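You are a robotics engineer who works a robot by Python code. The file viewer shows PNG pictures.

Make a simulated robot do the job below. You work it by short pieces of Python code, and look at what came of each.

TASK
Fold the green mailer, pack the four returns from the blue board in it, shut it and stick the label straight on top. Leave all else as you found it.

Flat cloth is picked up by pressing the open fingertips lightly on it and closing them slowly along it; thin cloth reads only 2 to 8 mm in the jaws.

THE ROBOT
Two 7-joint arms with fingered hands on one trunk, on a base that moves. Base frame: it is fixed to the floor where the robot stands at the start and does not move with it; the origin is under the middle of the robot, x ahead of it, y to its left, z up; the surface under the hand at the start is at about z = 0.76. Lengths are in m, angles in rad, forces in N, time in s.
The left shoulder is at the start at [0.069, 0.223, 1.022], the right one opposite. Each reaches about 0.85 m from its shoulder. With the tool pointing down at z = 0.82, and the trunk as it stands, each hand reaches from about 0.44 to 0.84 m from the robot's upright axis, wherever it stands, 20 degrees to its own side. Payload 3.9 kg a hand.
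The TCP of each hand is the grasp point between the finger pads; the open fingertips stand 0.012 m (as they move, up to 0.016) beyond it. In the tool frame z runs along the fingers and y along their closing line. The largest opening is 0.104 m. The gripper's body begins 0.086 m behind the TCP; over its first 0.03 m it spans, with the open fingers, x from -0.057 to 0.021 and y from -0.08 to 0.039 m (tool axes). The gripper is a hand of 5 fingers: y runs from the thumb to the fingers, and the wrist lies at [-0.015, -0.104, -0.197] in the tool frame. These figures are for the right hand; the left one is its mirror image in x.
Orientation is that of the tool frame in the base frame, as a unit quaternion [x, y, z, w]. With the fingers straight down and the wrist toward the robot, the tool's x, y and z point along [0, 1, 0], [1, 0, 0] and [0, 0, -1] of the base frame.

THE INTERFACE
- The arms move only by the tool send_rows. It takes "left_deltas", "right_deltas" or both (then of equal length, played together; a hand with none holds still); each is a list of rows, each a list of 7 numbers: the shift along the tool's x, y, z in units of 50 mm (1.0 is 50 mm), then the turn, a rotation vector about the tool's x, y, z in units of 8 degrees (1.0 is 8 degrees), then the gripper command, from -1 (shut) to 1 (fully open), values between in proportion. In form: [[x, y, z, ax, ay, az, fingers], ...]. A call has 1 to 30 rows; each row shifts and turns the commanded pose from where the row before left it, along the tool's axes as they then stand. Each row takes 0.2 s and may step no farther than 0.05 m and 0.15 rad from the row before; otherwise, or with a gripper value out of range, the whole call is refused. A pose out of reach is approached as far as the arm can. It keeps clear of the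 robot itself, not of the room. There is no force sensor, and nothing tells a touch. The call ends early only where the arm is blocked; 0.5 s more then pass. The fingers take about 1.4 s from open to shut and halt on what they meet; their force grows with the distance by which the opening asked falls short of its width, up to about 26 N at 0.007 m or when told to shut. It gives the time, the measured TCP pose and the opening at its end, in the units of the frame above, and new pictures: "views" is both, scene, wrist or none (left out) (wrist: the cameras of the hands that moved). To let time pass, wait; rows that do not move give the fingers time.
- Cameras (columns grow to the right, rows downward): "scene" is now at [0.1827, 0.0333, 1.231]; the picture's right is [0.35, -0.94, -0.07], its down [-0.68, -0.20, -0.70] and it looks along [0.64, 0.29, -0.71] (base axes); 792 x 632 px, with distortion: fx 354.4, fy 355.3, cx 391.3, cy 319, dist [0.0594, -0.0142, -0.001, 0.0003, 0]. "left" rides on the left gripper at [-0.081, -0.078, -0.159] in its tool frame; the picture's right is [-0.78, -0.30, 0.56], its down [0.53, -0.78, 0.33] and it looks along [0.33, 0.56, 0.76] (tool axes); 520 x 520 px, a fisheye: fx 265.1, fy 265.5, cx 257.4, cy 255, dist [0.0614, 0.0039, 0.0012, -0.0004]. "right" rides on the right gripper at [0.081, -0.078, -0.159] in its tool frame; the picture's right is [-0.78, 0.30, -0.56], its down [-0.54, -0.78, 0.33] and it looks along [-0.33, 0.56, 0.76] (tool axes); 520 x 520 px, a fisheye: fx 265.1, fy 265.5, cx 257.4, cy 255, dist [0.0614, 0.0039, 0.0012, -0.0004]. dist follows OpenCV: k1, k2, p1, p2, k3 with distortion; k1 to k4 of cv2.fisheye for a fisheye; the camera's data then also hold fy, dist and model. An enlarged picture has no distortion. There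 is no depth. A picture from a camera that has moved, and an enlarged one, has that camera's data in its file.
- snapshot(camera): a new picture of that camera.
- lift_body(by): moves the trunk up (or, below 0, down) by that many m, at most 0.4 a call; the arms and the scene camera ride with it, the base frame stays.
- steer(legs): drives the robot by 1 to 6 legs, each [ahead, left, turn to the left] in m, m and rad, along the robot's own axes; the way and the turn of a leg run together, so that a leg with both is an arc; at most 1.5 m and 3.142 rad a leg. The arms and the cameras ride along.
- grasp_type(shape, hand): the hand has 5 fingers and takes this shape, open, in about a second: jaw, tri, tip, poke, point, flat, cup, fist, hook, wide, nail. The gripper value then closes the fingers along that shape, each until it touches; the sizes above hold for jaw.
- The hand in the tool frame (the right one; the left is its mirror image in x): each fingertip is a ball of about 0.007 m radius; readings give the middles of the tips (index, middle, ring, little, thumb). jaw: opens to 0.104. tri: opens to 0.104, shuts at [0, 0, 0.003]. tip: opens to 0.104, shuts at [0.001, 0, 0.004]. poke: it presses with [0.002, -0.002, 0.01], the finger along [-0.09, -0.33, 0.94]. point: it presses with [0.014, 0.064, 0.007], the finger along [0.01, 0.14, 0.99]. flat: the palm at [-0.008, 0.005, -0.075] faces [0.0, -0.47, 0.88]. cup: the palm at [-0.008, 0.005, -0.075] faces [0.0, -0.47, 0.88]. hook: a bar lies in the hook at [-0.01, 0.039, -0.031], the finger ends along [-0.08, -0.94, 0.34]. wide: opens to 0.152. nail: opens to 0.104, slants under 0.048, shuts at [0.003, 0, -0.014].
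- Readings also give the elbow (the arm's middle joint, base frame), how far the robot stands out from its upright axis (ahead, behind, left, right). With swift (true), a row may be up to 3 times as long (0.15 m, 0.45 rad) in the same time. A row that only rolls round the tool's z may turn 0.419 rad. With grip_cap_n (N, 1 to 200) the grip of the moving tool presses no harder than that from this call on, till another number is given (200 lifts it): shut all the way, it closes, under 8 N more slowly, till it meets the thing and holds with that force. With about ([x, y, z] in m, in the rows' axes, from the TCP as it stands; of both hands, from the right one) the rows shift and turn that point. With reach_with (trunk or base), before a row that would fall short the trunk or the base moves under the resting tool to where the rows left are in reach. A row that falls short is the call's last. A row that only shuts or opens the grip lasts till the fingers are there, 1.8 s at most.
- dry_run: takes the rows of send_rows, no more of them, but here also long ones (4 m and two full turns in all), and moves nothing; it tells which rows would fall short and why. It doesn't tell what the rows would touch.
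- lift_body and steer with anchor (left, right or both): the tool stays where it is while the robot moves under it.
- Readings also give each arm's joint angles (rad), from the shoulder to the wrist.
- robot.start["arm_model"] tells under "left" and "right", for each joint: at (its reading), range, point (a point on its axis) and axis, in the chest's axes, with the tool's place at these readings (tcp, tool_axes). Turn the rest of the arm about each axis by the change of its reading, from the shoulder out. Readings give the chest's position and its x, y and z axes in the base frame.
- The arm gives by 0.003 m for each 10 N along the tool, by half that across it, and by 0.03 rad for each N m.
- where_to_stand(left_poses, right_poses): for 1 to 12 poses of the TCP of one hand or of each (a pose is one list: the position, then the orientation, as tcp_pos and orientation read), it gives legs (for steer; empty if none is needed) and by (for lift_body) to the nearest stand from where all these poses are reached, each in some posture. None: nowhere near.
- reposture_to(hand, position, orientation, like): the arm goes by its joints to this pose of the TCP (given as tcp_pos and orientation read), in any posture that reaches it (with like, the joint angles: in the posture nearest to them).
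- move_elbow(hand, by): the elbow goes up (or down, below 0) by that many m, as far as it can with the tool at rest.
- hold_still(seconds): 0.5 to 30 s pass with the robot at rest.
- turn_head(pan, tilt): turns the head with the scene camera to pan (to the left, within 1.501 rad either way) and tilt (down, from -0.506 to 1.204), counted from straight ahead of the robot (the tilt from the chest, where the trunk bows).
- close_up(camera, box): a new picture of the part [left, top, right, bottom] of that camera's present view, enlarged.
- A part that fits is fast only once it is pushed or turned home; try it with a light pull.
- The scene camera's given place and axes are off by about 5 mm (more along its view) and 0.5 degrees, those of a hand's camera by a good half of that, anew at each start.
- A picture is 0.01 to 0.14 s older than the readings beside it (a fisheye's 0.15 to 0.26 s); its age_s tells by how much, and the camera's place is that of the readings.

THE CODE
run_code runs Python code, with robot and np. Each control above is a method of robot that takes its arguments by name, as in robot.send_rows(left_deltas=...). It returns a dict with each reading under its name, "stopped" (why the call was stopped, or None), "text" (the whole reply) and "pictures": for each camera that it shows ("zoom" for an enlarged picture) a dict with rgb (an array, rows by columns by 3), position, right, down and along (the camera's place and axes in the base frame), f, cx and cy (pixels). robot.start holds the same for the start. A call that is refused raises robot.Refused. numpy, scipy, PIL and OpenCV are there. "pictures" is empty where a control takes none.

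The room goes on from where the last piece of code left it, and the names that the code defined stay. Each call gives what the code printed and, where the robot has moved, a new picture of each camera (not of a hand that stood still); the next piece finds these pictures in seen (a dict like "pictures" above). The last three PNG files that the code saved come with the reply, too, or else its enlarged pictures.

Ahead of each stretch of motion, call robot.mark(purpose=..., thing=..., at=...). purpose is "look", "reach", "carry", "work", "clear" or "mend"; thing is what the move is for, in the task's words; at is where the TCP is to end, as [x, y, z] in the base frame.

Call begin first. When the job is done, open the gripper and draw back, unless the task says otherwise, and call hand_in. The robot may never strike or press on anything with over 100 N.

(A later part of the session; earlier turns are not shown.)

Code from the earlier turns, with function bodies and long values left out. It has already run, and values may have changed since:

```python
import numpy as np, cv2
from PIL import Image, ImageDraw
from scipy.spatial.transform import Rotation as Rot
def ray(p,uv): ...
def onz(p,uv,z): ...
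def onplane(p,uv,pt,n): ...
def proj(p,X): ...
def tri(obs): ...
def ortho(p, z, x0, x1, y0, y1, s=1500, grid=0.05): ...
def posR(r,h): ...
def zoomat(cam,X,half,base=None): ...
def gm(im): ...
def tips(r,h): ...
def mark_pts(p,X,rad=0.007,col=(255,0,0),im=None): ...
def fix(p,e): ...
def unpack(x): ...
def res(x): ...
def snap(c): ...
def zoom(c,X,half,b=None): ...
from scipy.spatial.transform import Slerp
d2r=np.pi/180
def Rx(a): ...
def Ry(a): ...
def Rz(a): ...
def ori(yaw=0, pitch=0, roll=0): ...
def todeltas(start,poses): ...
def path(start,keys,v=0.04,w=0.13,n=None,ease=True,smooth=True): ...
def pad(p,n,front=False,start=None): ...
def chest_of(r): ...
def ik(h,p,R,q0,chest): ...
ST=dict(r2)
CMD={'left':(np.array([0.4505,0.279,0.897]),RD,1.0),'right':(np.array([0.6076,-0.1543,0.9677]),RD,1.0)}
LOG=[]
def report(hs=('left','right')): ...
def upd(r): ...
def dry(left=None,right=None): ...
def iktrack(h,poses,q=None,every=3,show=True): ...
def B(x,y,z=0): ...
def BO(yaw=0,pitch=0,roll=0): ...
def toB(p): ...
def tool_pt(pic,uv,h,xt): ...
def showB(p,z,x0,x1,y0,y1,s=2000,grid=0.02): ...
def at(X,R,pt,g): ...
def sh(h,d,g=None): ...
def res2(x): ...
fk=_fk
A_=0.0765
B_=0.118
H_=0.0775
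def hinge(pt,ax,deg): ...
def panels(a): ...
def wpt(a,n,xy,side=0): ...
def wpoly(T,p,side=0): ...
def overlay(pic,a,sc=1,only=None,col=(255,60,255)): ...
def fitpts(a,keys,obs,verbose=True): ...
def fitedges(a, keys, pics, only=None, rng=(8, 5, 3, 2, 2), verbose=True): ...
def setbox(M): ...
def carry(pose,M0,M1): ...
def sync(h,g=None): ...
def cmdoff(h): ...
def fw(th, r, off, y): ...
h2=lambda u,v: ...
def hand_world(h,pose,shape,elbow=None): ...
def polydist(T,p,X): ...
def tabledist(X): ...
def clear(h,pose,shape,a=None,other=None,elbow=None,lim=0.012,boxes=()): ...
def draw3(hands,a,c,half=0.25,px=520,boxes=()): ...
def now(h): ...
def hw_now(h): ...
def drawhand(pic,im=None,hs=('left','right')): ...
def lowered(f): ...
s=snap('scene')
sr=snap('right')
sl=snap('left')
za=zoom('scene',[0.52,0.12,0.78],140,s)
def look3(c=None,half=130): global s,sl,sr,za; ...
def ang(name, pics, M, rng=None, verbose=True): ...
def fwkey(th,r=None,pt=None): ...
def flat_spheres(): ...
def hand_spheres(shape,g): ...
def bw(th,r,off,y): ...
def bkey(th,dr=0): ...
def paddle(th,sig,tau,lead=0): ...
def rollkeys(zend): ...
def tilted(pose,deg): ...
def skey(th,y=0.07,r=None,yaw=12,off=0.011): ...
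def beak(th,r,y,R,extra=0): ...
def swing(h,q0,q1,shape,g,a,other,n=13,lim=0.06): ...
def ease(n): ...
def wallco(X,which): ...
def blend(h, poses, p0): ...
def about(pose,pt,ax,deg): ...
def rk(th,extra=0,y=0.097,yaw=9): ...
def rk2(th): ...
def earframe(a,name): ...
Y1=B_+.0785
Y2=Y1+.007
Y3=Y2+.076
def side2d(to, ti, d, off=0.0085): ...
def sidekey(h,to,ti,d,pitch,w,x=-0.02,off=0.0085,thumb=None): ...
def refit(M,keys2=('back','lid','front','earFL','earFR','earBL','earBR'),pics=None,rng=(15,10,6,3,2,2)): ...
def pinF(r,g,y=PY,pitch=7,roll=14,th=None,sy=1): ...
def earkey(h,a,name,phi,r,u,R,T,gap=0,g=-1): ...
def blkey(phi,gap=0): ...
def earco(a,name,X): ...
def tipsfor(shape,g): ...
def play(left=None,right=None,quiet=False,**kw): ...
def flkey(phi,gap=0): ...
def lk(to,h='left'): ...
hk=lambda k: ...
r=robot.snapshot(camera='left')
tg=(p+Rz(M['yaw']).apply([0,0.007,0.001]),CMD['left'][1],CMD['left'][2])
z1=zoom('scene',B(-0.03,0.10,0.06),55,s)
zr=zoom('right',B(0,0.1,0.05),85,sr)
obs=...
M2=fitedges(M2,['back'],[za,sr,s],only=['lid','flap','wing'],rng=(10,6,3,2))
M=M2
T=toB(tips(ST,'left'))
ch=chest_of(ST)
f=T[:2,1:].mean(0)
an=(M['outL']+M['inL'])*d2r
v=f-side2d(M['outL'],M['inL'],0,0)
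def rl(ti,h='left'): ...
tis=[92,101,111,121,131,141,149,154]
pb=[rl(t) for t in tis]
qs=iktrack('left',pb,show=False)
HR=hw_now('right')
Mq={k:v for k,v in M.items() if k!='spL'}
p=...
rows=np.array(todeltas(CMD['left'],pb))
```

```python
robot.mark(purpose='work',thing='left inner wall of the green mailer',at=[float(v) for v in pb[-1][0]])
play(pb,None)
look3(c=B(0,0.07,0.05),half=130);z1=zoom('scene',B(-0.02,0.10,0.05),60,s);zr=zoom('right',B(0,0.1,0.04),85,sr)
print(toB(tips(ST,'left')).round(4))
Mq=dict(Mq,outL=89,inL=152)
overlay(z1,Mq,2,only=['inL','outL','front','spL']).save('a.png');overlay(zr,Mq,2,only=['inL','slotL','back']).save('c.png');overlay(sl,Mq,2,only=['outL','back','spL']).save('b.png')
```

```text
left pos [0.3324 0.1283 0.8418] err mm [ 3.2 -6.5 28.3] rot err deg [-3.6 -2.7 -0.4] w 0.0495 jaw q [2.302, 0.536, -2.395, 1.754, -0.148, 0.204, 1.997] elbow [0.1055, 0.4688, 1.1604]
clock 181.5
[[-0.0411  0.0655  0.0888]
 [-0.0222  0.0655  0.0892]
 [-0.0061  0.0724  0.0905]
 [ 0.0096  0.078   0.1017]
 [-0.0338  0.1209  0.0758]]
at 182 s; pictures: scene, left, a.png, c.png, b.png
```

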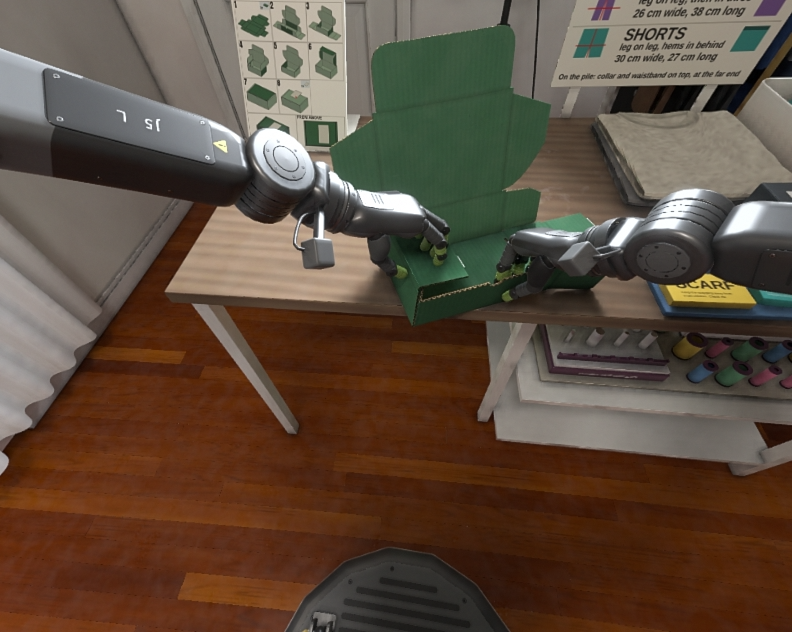

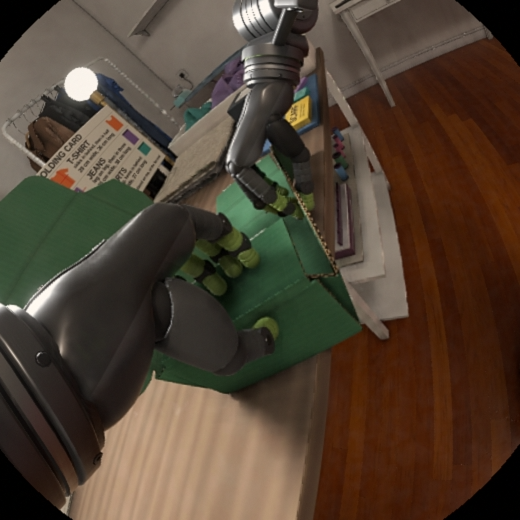

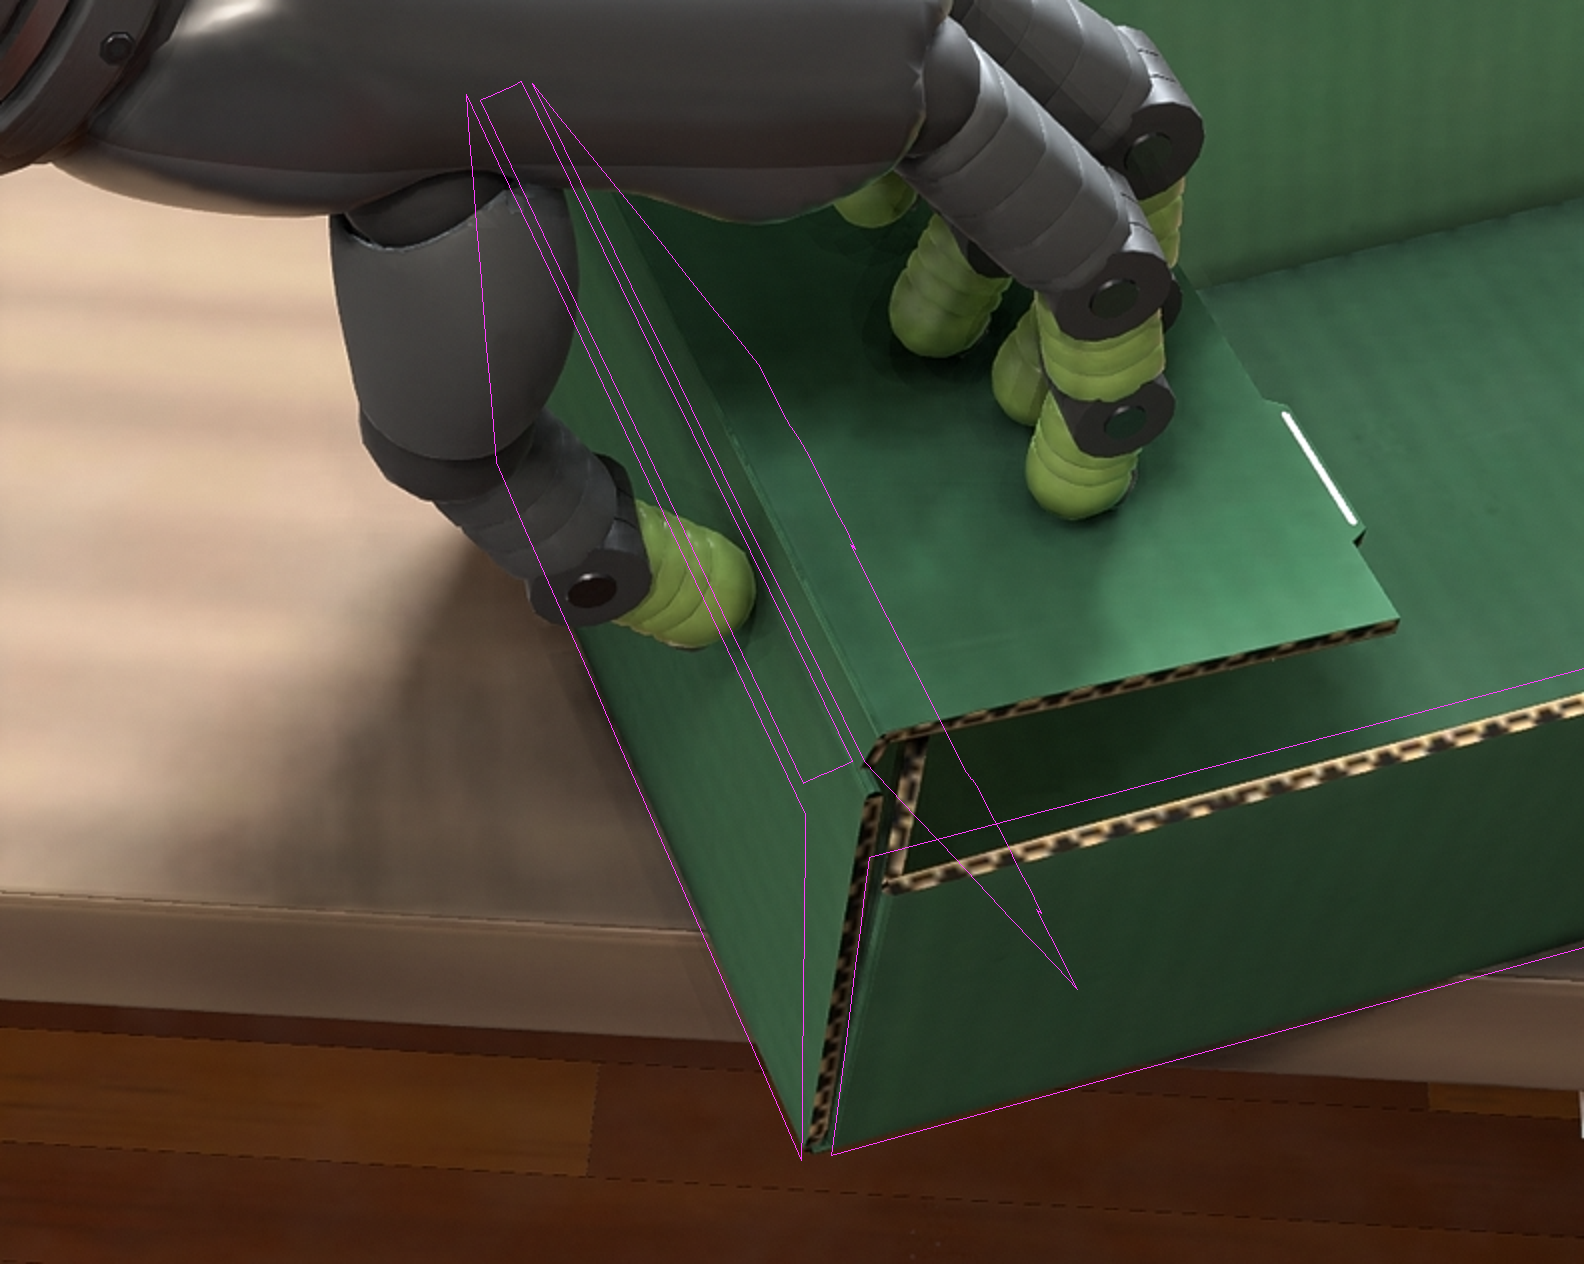

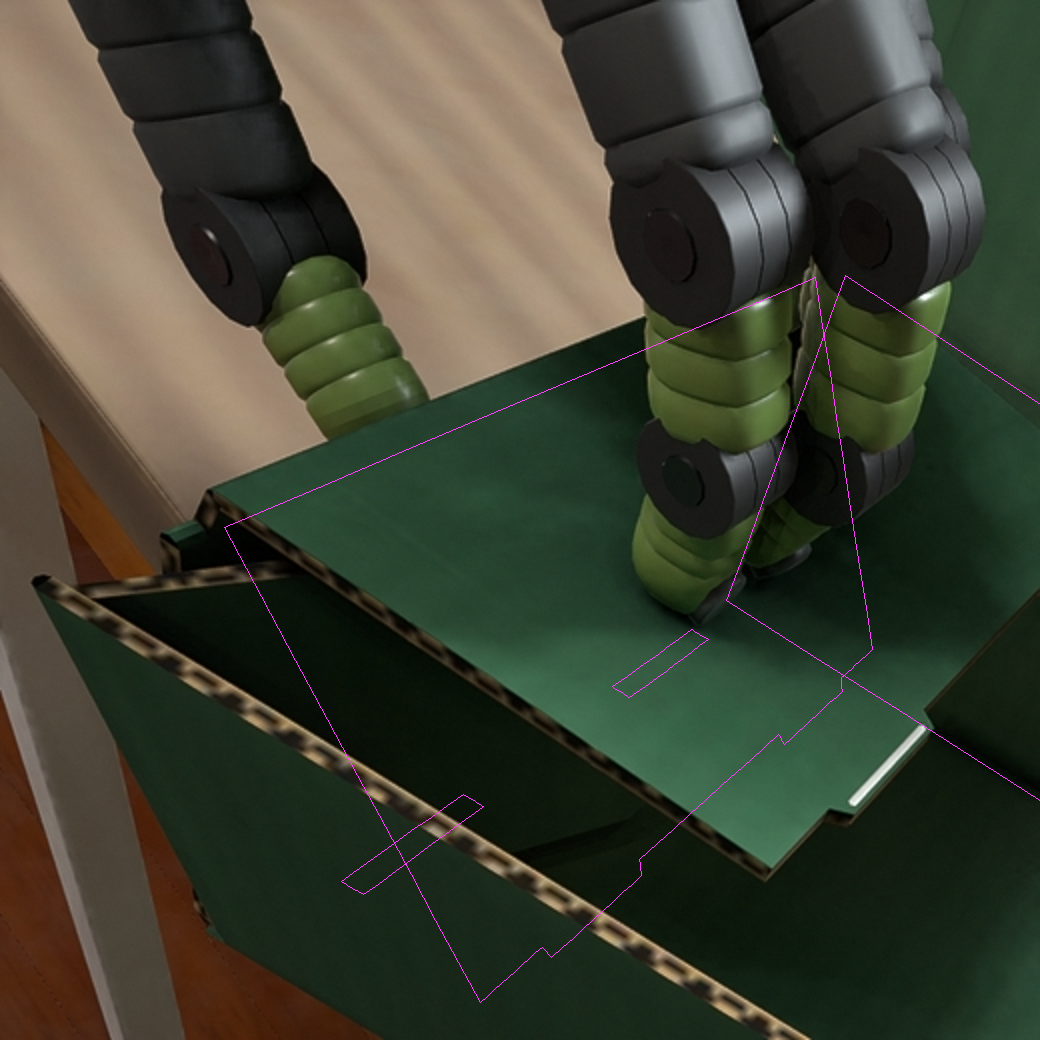

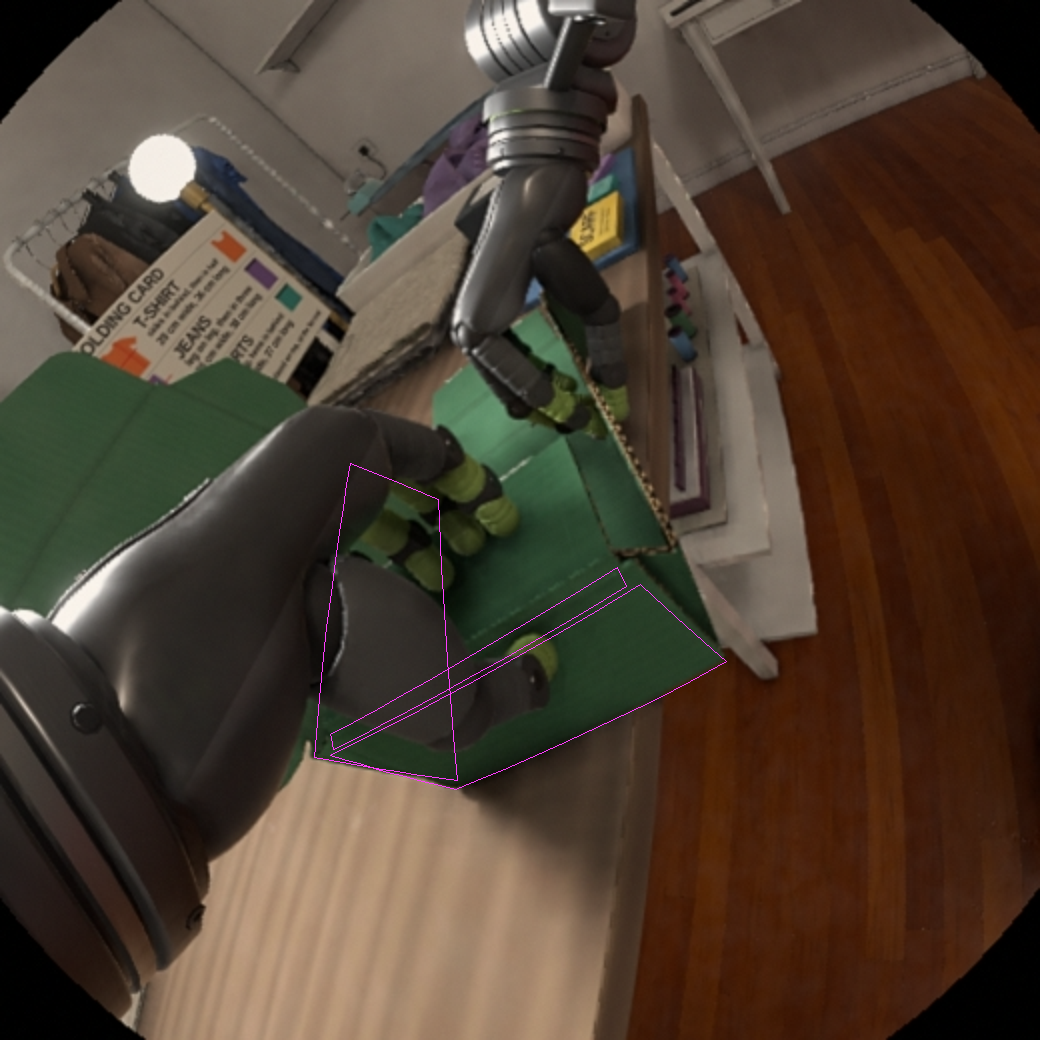

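```python
p,R=posR(ST,'left')
tg=(B(-0.034,0.111,0.083),BO(-90,26),0.2)
robot.mark(purpose='mend',thing='left inner wall of the green mailer',at=[float(v) for v in tg[0]])
first=(p+[0,0,-0.004],Slerp([0,1],Rot.concatenate([CMD['left'][1],tg[1]]))(0.4),-0.1)
play([first]+path(first,[tg],n=3),None)
look3(c=B(0,0.07,0.05),half=130);z1=zoom('scene',B(0.0,0.10,0.06),70,s);zr=zoom('right',B(0.03,0.1,0.05),75,sr);zl=zoom('left',B(0.06,0.115,0.07),70,sl)
print(toB(tips(ST,'left')).round(4))
Image.fromarray(z1['rgb']).resize((1584,1264),Image.BICUBIC).save('a.png');Image.fromarray(zr['rgb']).resize((1040,1040),Image.BICUBIC).save('c.png');Image.fromarray(zl['rgb']).resize((1040,1040),Image.BICUBIC).save('b.png')
```

```text
left pos [0.3283 0.134  0.844 ] err mm [-0.3  0.1  1. ] rot err deg [-0.1 -0.1 -0. ] w 0.061 jaw q [2.115, 0.742, -2.187, 1.833, -0.182, 0.14, 1.847] elbow [0.0941, 0.5191, 1.0972]
clock 184.0
[[-0.0403  0.0753  0.0966]
 [-0.0227  0.0728  0.0979]
 [-0.0078  0.0768  0.1016]
 [ 0.01    0.079   0.1124]
 [-0.0339  0.145   0.0644]]
at 184 s; pictures: scene, left, a.png, c.png, b.png
```

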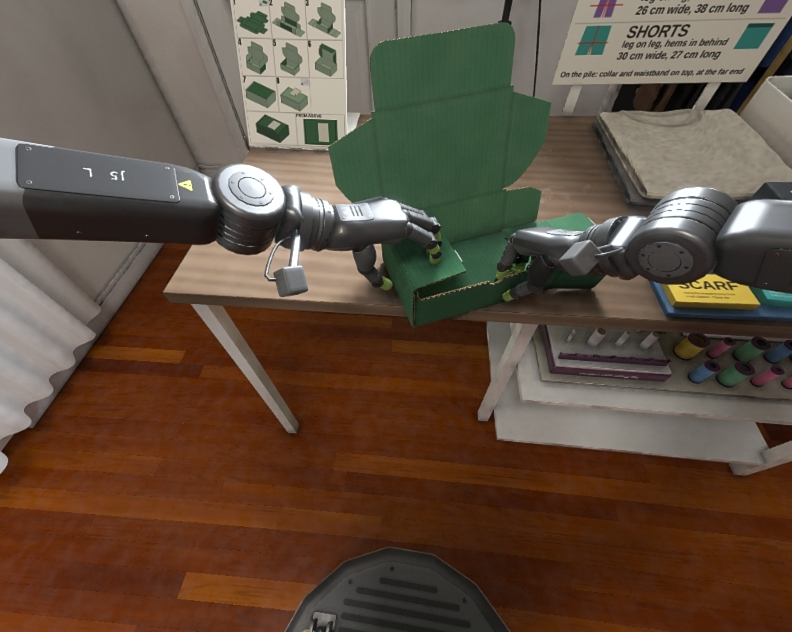

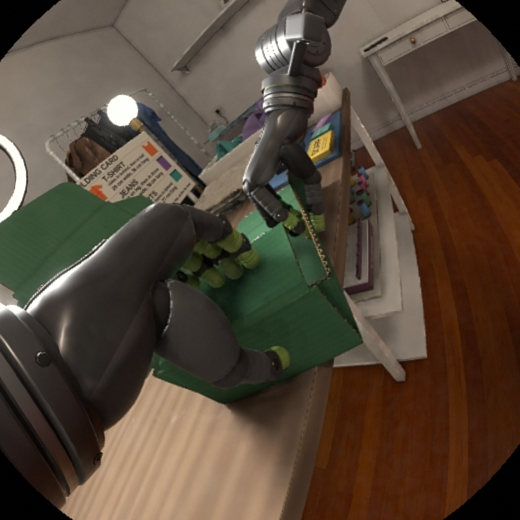

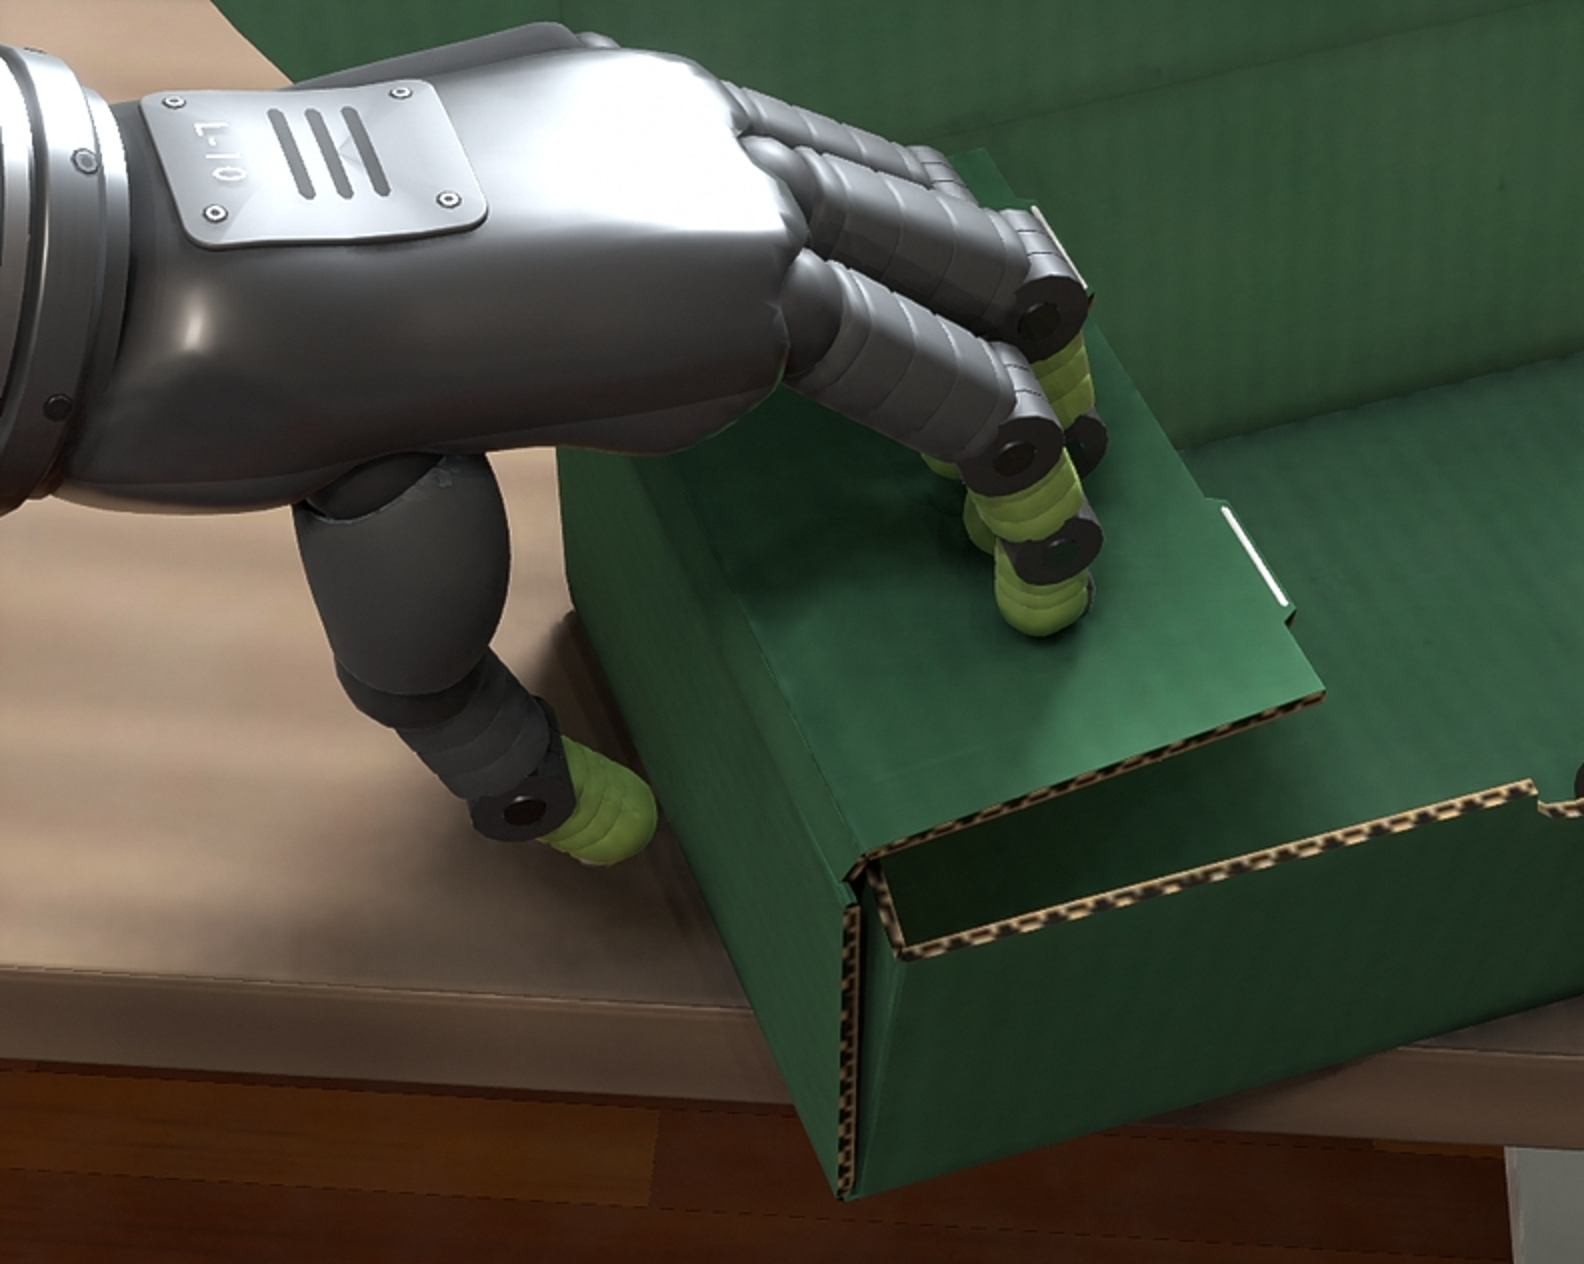

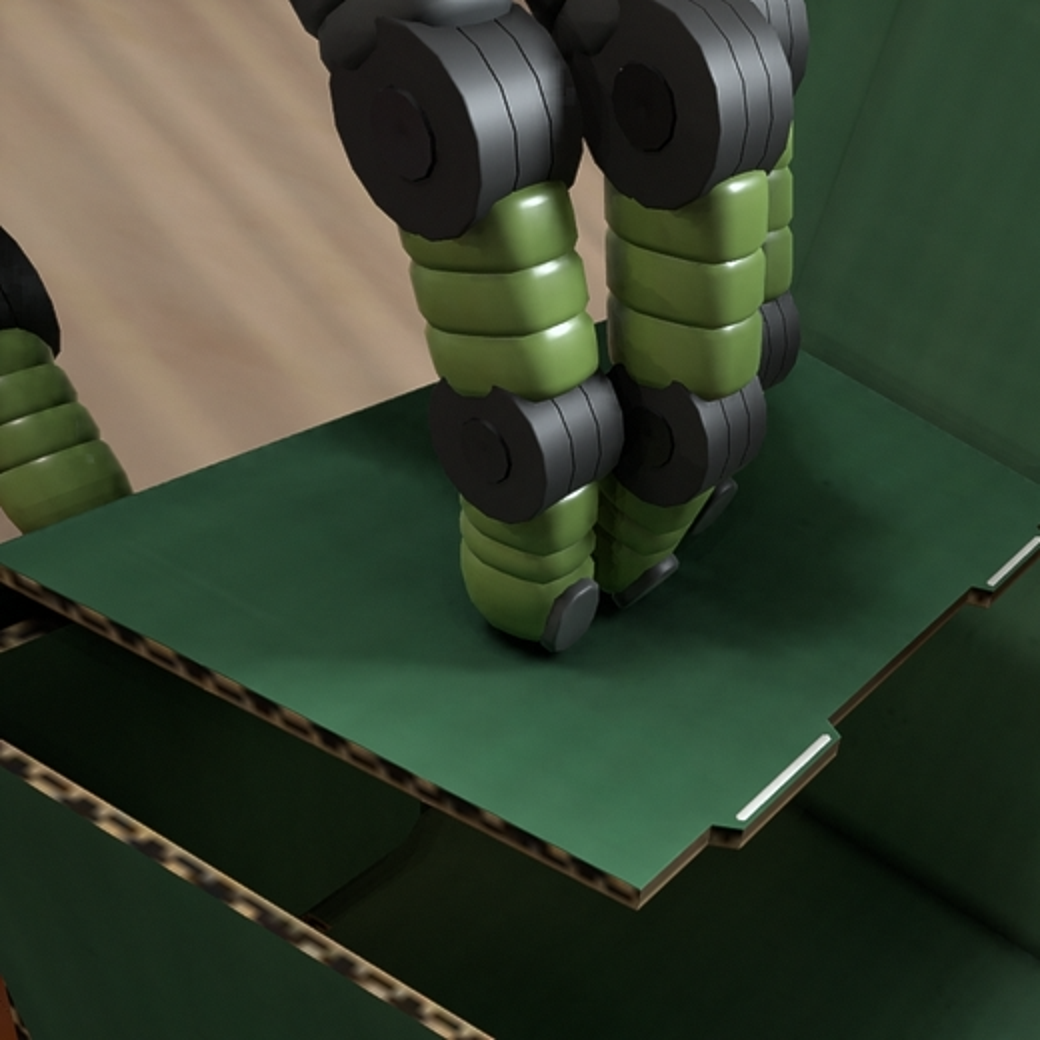

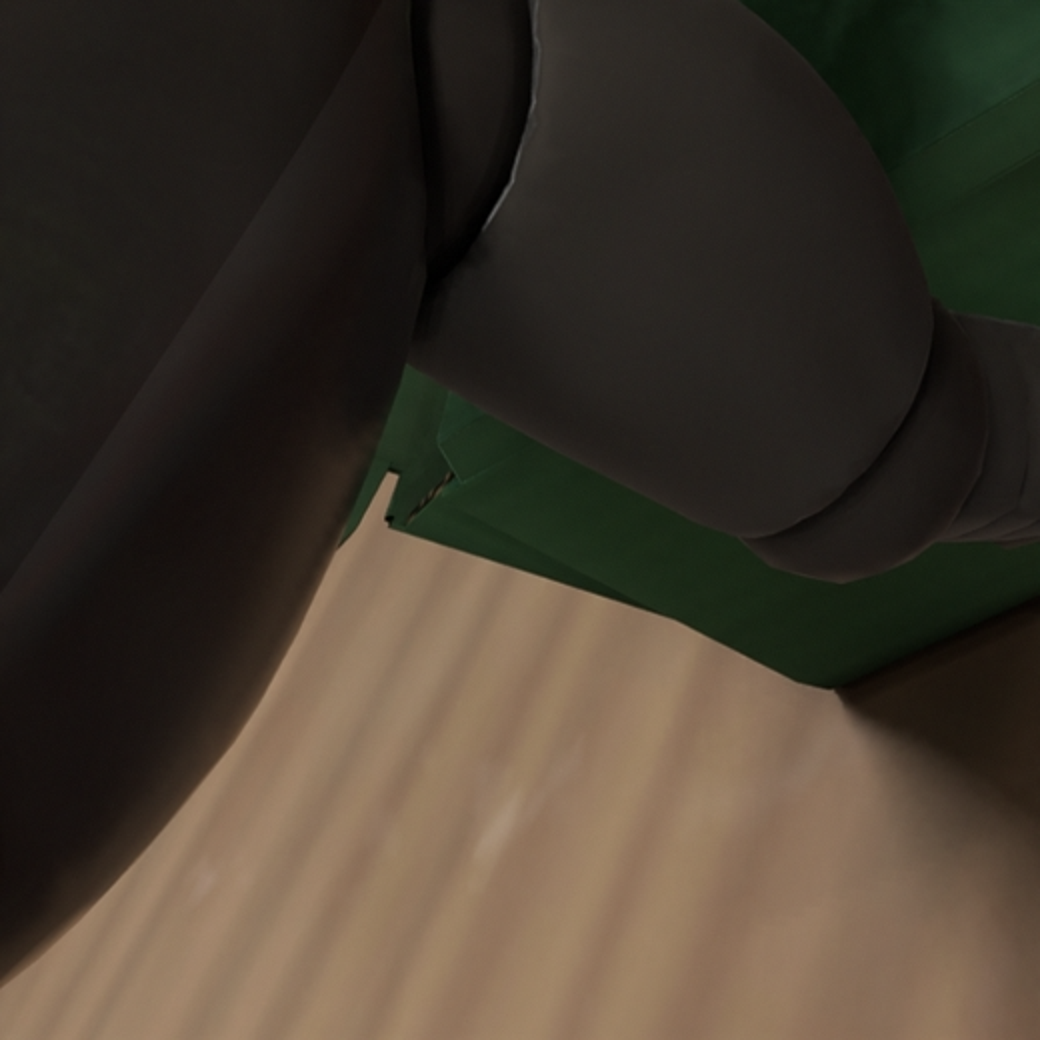

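```python
obs=[(z1,'outL',(-0.0775,Y1),h2(847,905)),(z1,'front',(-A_-H_,0.115),h2(903,961)),(z1,'inL',(-0.071,Y3),h2(1326,691)),(z1,'inL',(-0.0735,Y2),h2(862,853)),(z1,'outL',(-0.0775,B_),h2(839,1195)),
(z1,'inL',(-0.054,Y3+.003),h2(1296,609)),(z1,'inL',(-0.027,Y3+.003),h2(1226,501)),(z1,'inL',(0.071,Y3),h2(986,149)),(zr,'inL',(-0.071,Y3),h2(640,892)),(z1,'outL',(0.0775,B_),h2(573,607)),(zl,'outL',(0.0775,B_),h2(836,689))]
M2=fitpts(dict(M,outL=90,earFL=96),['x','y','yaw','outL','inL','spL','front'],obs)
M2=fitedges(M2,['back'],[za,sr,s],only=['lid','flap','wing'],rng=(10,6,3,2))
M=M2;setbox(M);ch=chest_of(ST)
LT=H_+0.149+0.070
def hookkey(th,r=LT-0.022,off=0.012,y=0.0,pitch=22,g=-0.15,yaw=-8):
    T=tipsfor('jaw',g)[0];return at(bw(th,r,off,y),BO(yaw,pitch,8),T[1],g)
c=CMD['right']
op=[(c[0]+[0,0,0.003],c[1],-0.45)]
keys=[(c[0]+[0,0,0.075],c[1],-0.3),(B(-0.03,-0.03,0.22),BO(0,15,12),-0.15),hookkey(74,LT+0.032,-0.02),hookkey(74,LT+0.018,0.018),hookkey(74,LT-0.02,0.017)]
pa=op+path(op[0],keys,v=[0.035,0.045,0.045,0.025,0.02])
pb=[hookkey(t) for t in (76,80,84,88,90)]
qs=iktrack('right',pa+pb,show=False);HL=hw_now('left')
for i,(p,q) in enumerate(zip(pa+pb,qs)):
    a=dict(M,back=([74]*len(pa)+[76,80,84,88,90])[i]);print(i,toB(p[0]).round(3),q.round(2),clear('right',p,'jaw',a,other=HL,elbow=fk('right',q,ch)[2][3],lim=0.015))
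dry(None,pa+pb);
```

```text
{'x': 0.4072, 'y': 0.0486, 'yaw': 25.6997, 'outL': 89.6866, 'inL': 85.882, 'spL': 20.1192, 'front': 82.5319} res mm [ 0.1  0.8 -0.1  0.  -0.2 -0.1  0.2 -0.5 -0.2  2.3 -0.   0.2 -0.2 -0.5 -0.7 -0.6  0.1  1.  -0.8 -0.8 -1.4 -1.3]
{'back': 74.4043} n 163 med mm 1.58
0 [-0.078 -0.03   0.032] [ 2.02  0.75 -2.11  1.75  1.56 -0.39  0.52] front:t3 10,t2 14,i3 15
1 [-0.078 -0.03   0.046] [ 2.05  0.76 -2.09  1.76  1.59 -0.42  0.5 ] front:t3 9,t2 12
2 [-0.078 -0.03   0.077] [ 2.1   0.77 -2.06  1.77  1.66 -0.49  0.47] front:t3 7
3 [-0.077 -0.03   0.111] [ 2.15  0.78 -2.03  1.78  1.7  -0.54  0.47] 
4 [-0.068 -0.03   0.149] [ 2.23  0.78 -2.03  1.79  1.64 -0.56  0.6 ] 
5 [-0.049 -0.03   0.189] [ 2.29  0.74 -2.01  1.75  1.61 -0.59  0.7 ] 
6 [-0.029 -0.03   0.222] [ 2.34  0.68 -2.    1.7   1.57 -0.61  0.79] 
7 [-0.001 -0.023  0.25 ] [ 2.36  0.59 -1.98  1.6   1.58 -0.64  0.81] 
8 [ 0.035 -0.011  0.278] [ 2.36  0.47 -1.95  1.45  1.6  -0.67  0.82] 
9 [0.073 0.003 0.301] [ 2.34  0.34 -1.93  1.27  1.62 -0.7   0.8 ] 
10 [0.107 0.013 0.315] [ 2.32  0.22 -1.92  1.1   1.63 -0.71  0.78] 
11 [0.132 0.016 0.315] [ 2.28  0.13 -1.92  0.95  1.64 -0.71  0.73] 
12 [0.152 0.016 0.299] [ 2.22  0.07 -1.9   0.84  1.66 -0.7   0.67] 
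13 [0.154 0.016 0.284] [ 2.21  0.08 -1.92  0.86  1.64 -0.67  0.7 ] flap:l3 13,r3 13,t3 14
14 [0.149 0.016 0.266] [ 2.21  0.11 -1.96  0.94  1.59 -0.63  0.78] flap:l3 -0
15 [0.143 0.016 0.257] [ 2.21  0.13 -1.98  1.    1.54 -0.61  0.85] flap:l3 -7,l2 -1
16 [0.128 0.016 0.259] [ 2.25  0.17 -2.    1.1   1.5  -0.61  0.92] flap:l3 -7,r2 -5,r3 -2
17 [0.109 0.016 0.264] [ 2.3   0.22 -2.02  1.2   1.46 -0.62  1.  ] flap:l3 -8,r2 -3
18 [0.091 0.016 0.268] [ 2.34  0.27 -2.03  1.31  1.42 -0.63  1.07] flap:l3 -8
19 [0.072 0.016 0.27 ] [ 2.37  0.32 -2.04  1.4   1.38 -0.64  1.13] flap:l3 -7
20 [0.062 0.016 0.27 ] [ 2.39  0.34 -2.04  1.45  1.36 -0.64  1.16] flap:l3 -6
every row is in reach
right fingertips at the last pose, as now bent (base frame): [[0.456, 0.096, 1.029], [0.462, 0.08, 1.027], [0.464, 0.064, 1.026], [0.466, 0.047, 1.037], [0.447, 0.088, 1.025]]
at 184 s; pictures: scene
```

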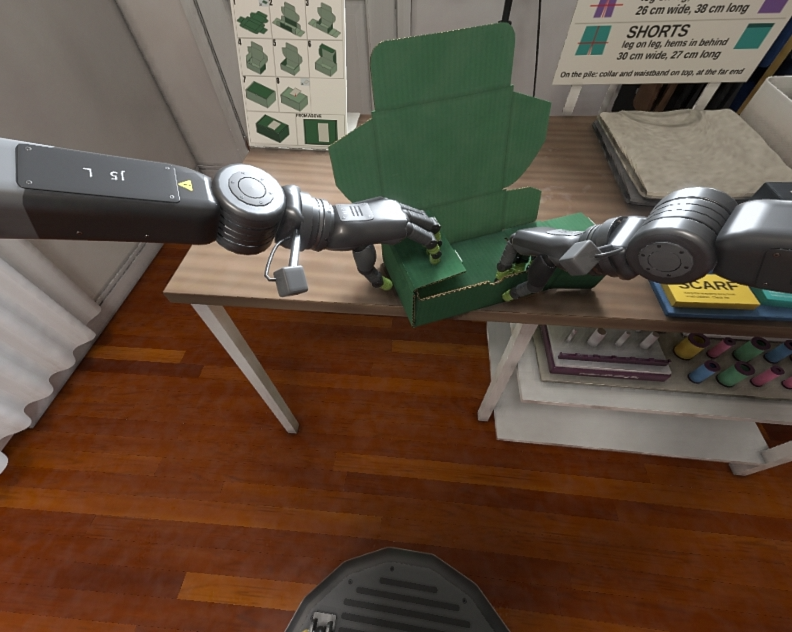

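```python
def hookkey(th,r=LT-0.021,off=0.013,y=0.0,pitch=21,g=-0.15,yaw=3):
    T=tipsfor('jaw',g)[0];return at(bw(th,r,off,y),BO(yaw,pitch,8),T[1],g)
keys=[(c[0]+[0,0,0.075]-Rz(M['yaw']).apply([0.004,0,0]),c[1],-0.3),(B(-0.03,-0.03,0.22),BO(5,15,12),-0.15),hookkey(74,LT+0.032,-0.02),hookkey(74,LT+0.018,0.02),hookkey(74,LT-0.02,0.021)]
pa=op+path(op[0],keys,v=[0.035,0.045,0.045,0.025,0.02])
pb=[hookkey(t) for t in (75,79,83.5,88,90.5)]
print([clear('right',p,'jaw',M,lim=0.006) for p in pa],clear('right',pb[-1],'jaw',dict(M,back=90.5)))
t=dry(None,pa+pb);assert 'every row is in reach' in t
robot.mark(purpose='mend',thing='lid and back wall of the green mailer',at=[float(v) for v in pb[-1][0]])
play(None,pa+pb)
look3(c=B(0,0.04,0.10),half=200);z1=zoom('scene',B(0.0,0.10,0.06),70,s)
M2=fitedges(dict(M,back=86,lid=3),['x','y','yaw','back','lid','flap'],[za,s,sl,sr],only=['inR','outR','lid','flap','wing','earBR'],rng=(15,10,6,3,2,2))
report(['left'])
overlay(za,M2,1.8).save('a.png');overlay(z1,M2,2).save('b.png');Image.fromarray(np.hstack([np.array(overlay(sr,M2,1.7)),np.array(overlay(sl,M2,1.7))])).save('c.png')
```

```text
['', '', '', '', '', '', '', '', '', '', '', '', '', '', '', 'flap:l3 6'] flap:l3 2,i3 5,m3 6
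every row is in reach
right fingertips at the last pose, as now bent (base frame): [[0.454, 0.09, 1.031], [0.462, 0.075, 1.028], [0.467, 0.059, 1.028], [0.473, 0.043, 1.039], [0.446, 0.079, 1.027]]
right pos [0.4546 0.0818 1.0321] err mm [-0.4 -1.2  0.1] rot err deg [ 0.1 -0.2  0.1] w 0.045 jaw q [2.361, 0.412, -1.995, 1.403, 1.662, -0.552, 0.703] elbow [0.1099, -0.2471, 1.1864]
clock 188.7
{'x': 0.4103, 'y': 0.0485, 'yaw': 26.0573, 'back': 90.1183, 'lid': -0.3444, 'flap': -2.1103} n 545 med mm 1.32
left pos [0.3274 0.1328 0.8426] err mm [-1.2 -1.1 -0.4] rot err deg [-0.2  0.1 -0.1] w 0.0604 jaw q [2.129, 0.742, -2.192, 1.84, -0.18, 0.138, 1.85] elbow [0.0913, 0.5217, 1.0973]
at 189 s; pictures: scene, right, a.png, b.png, c.png
```

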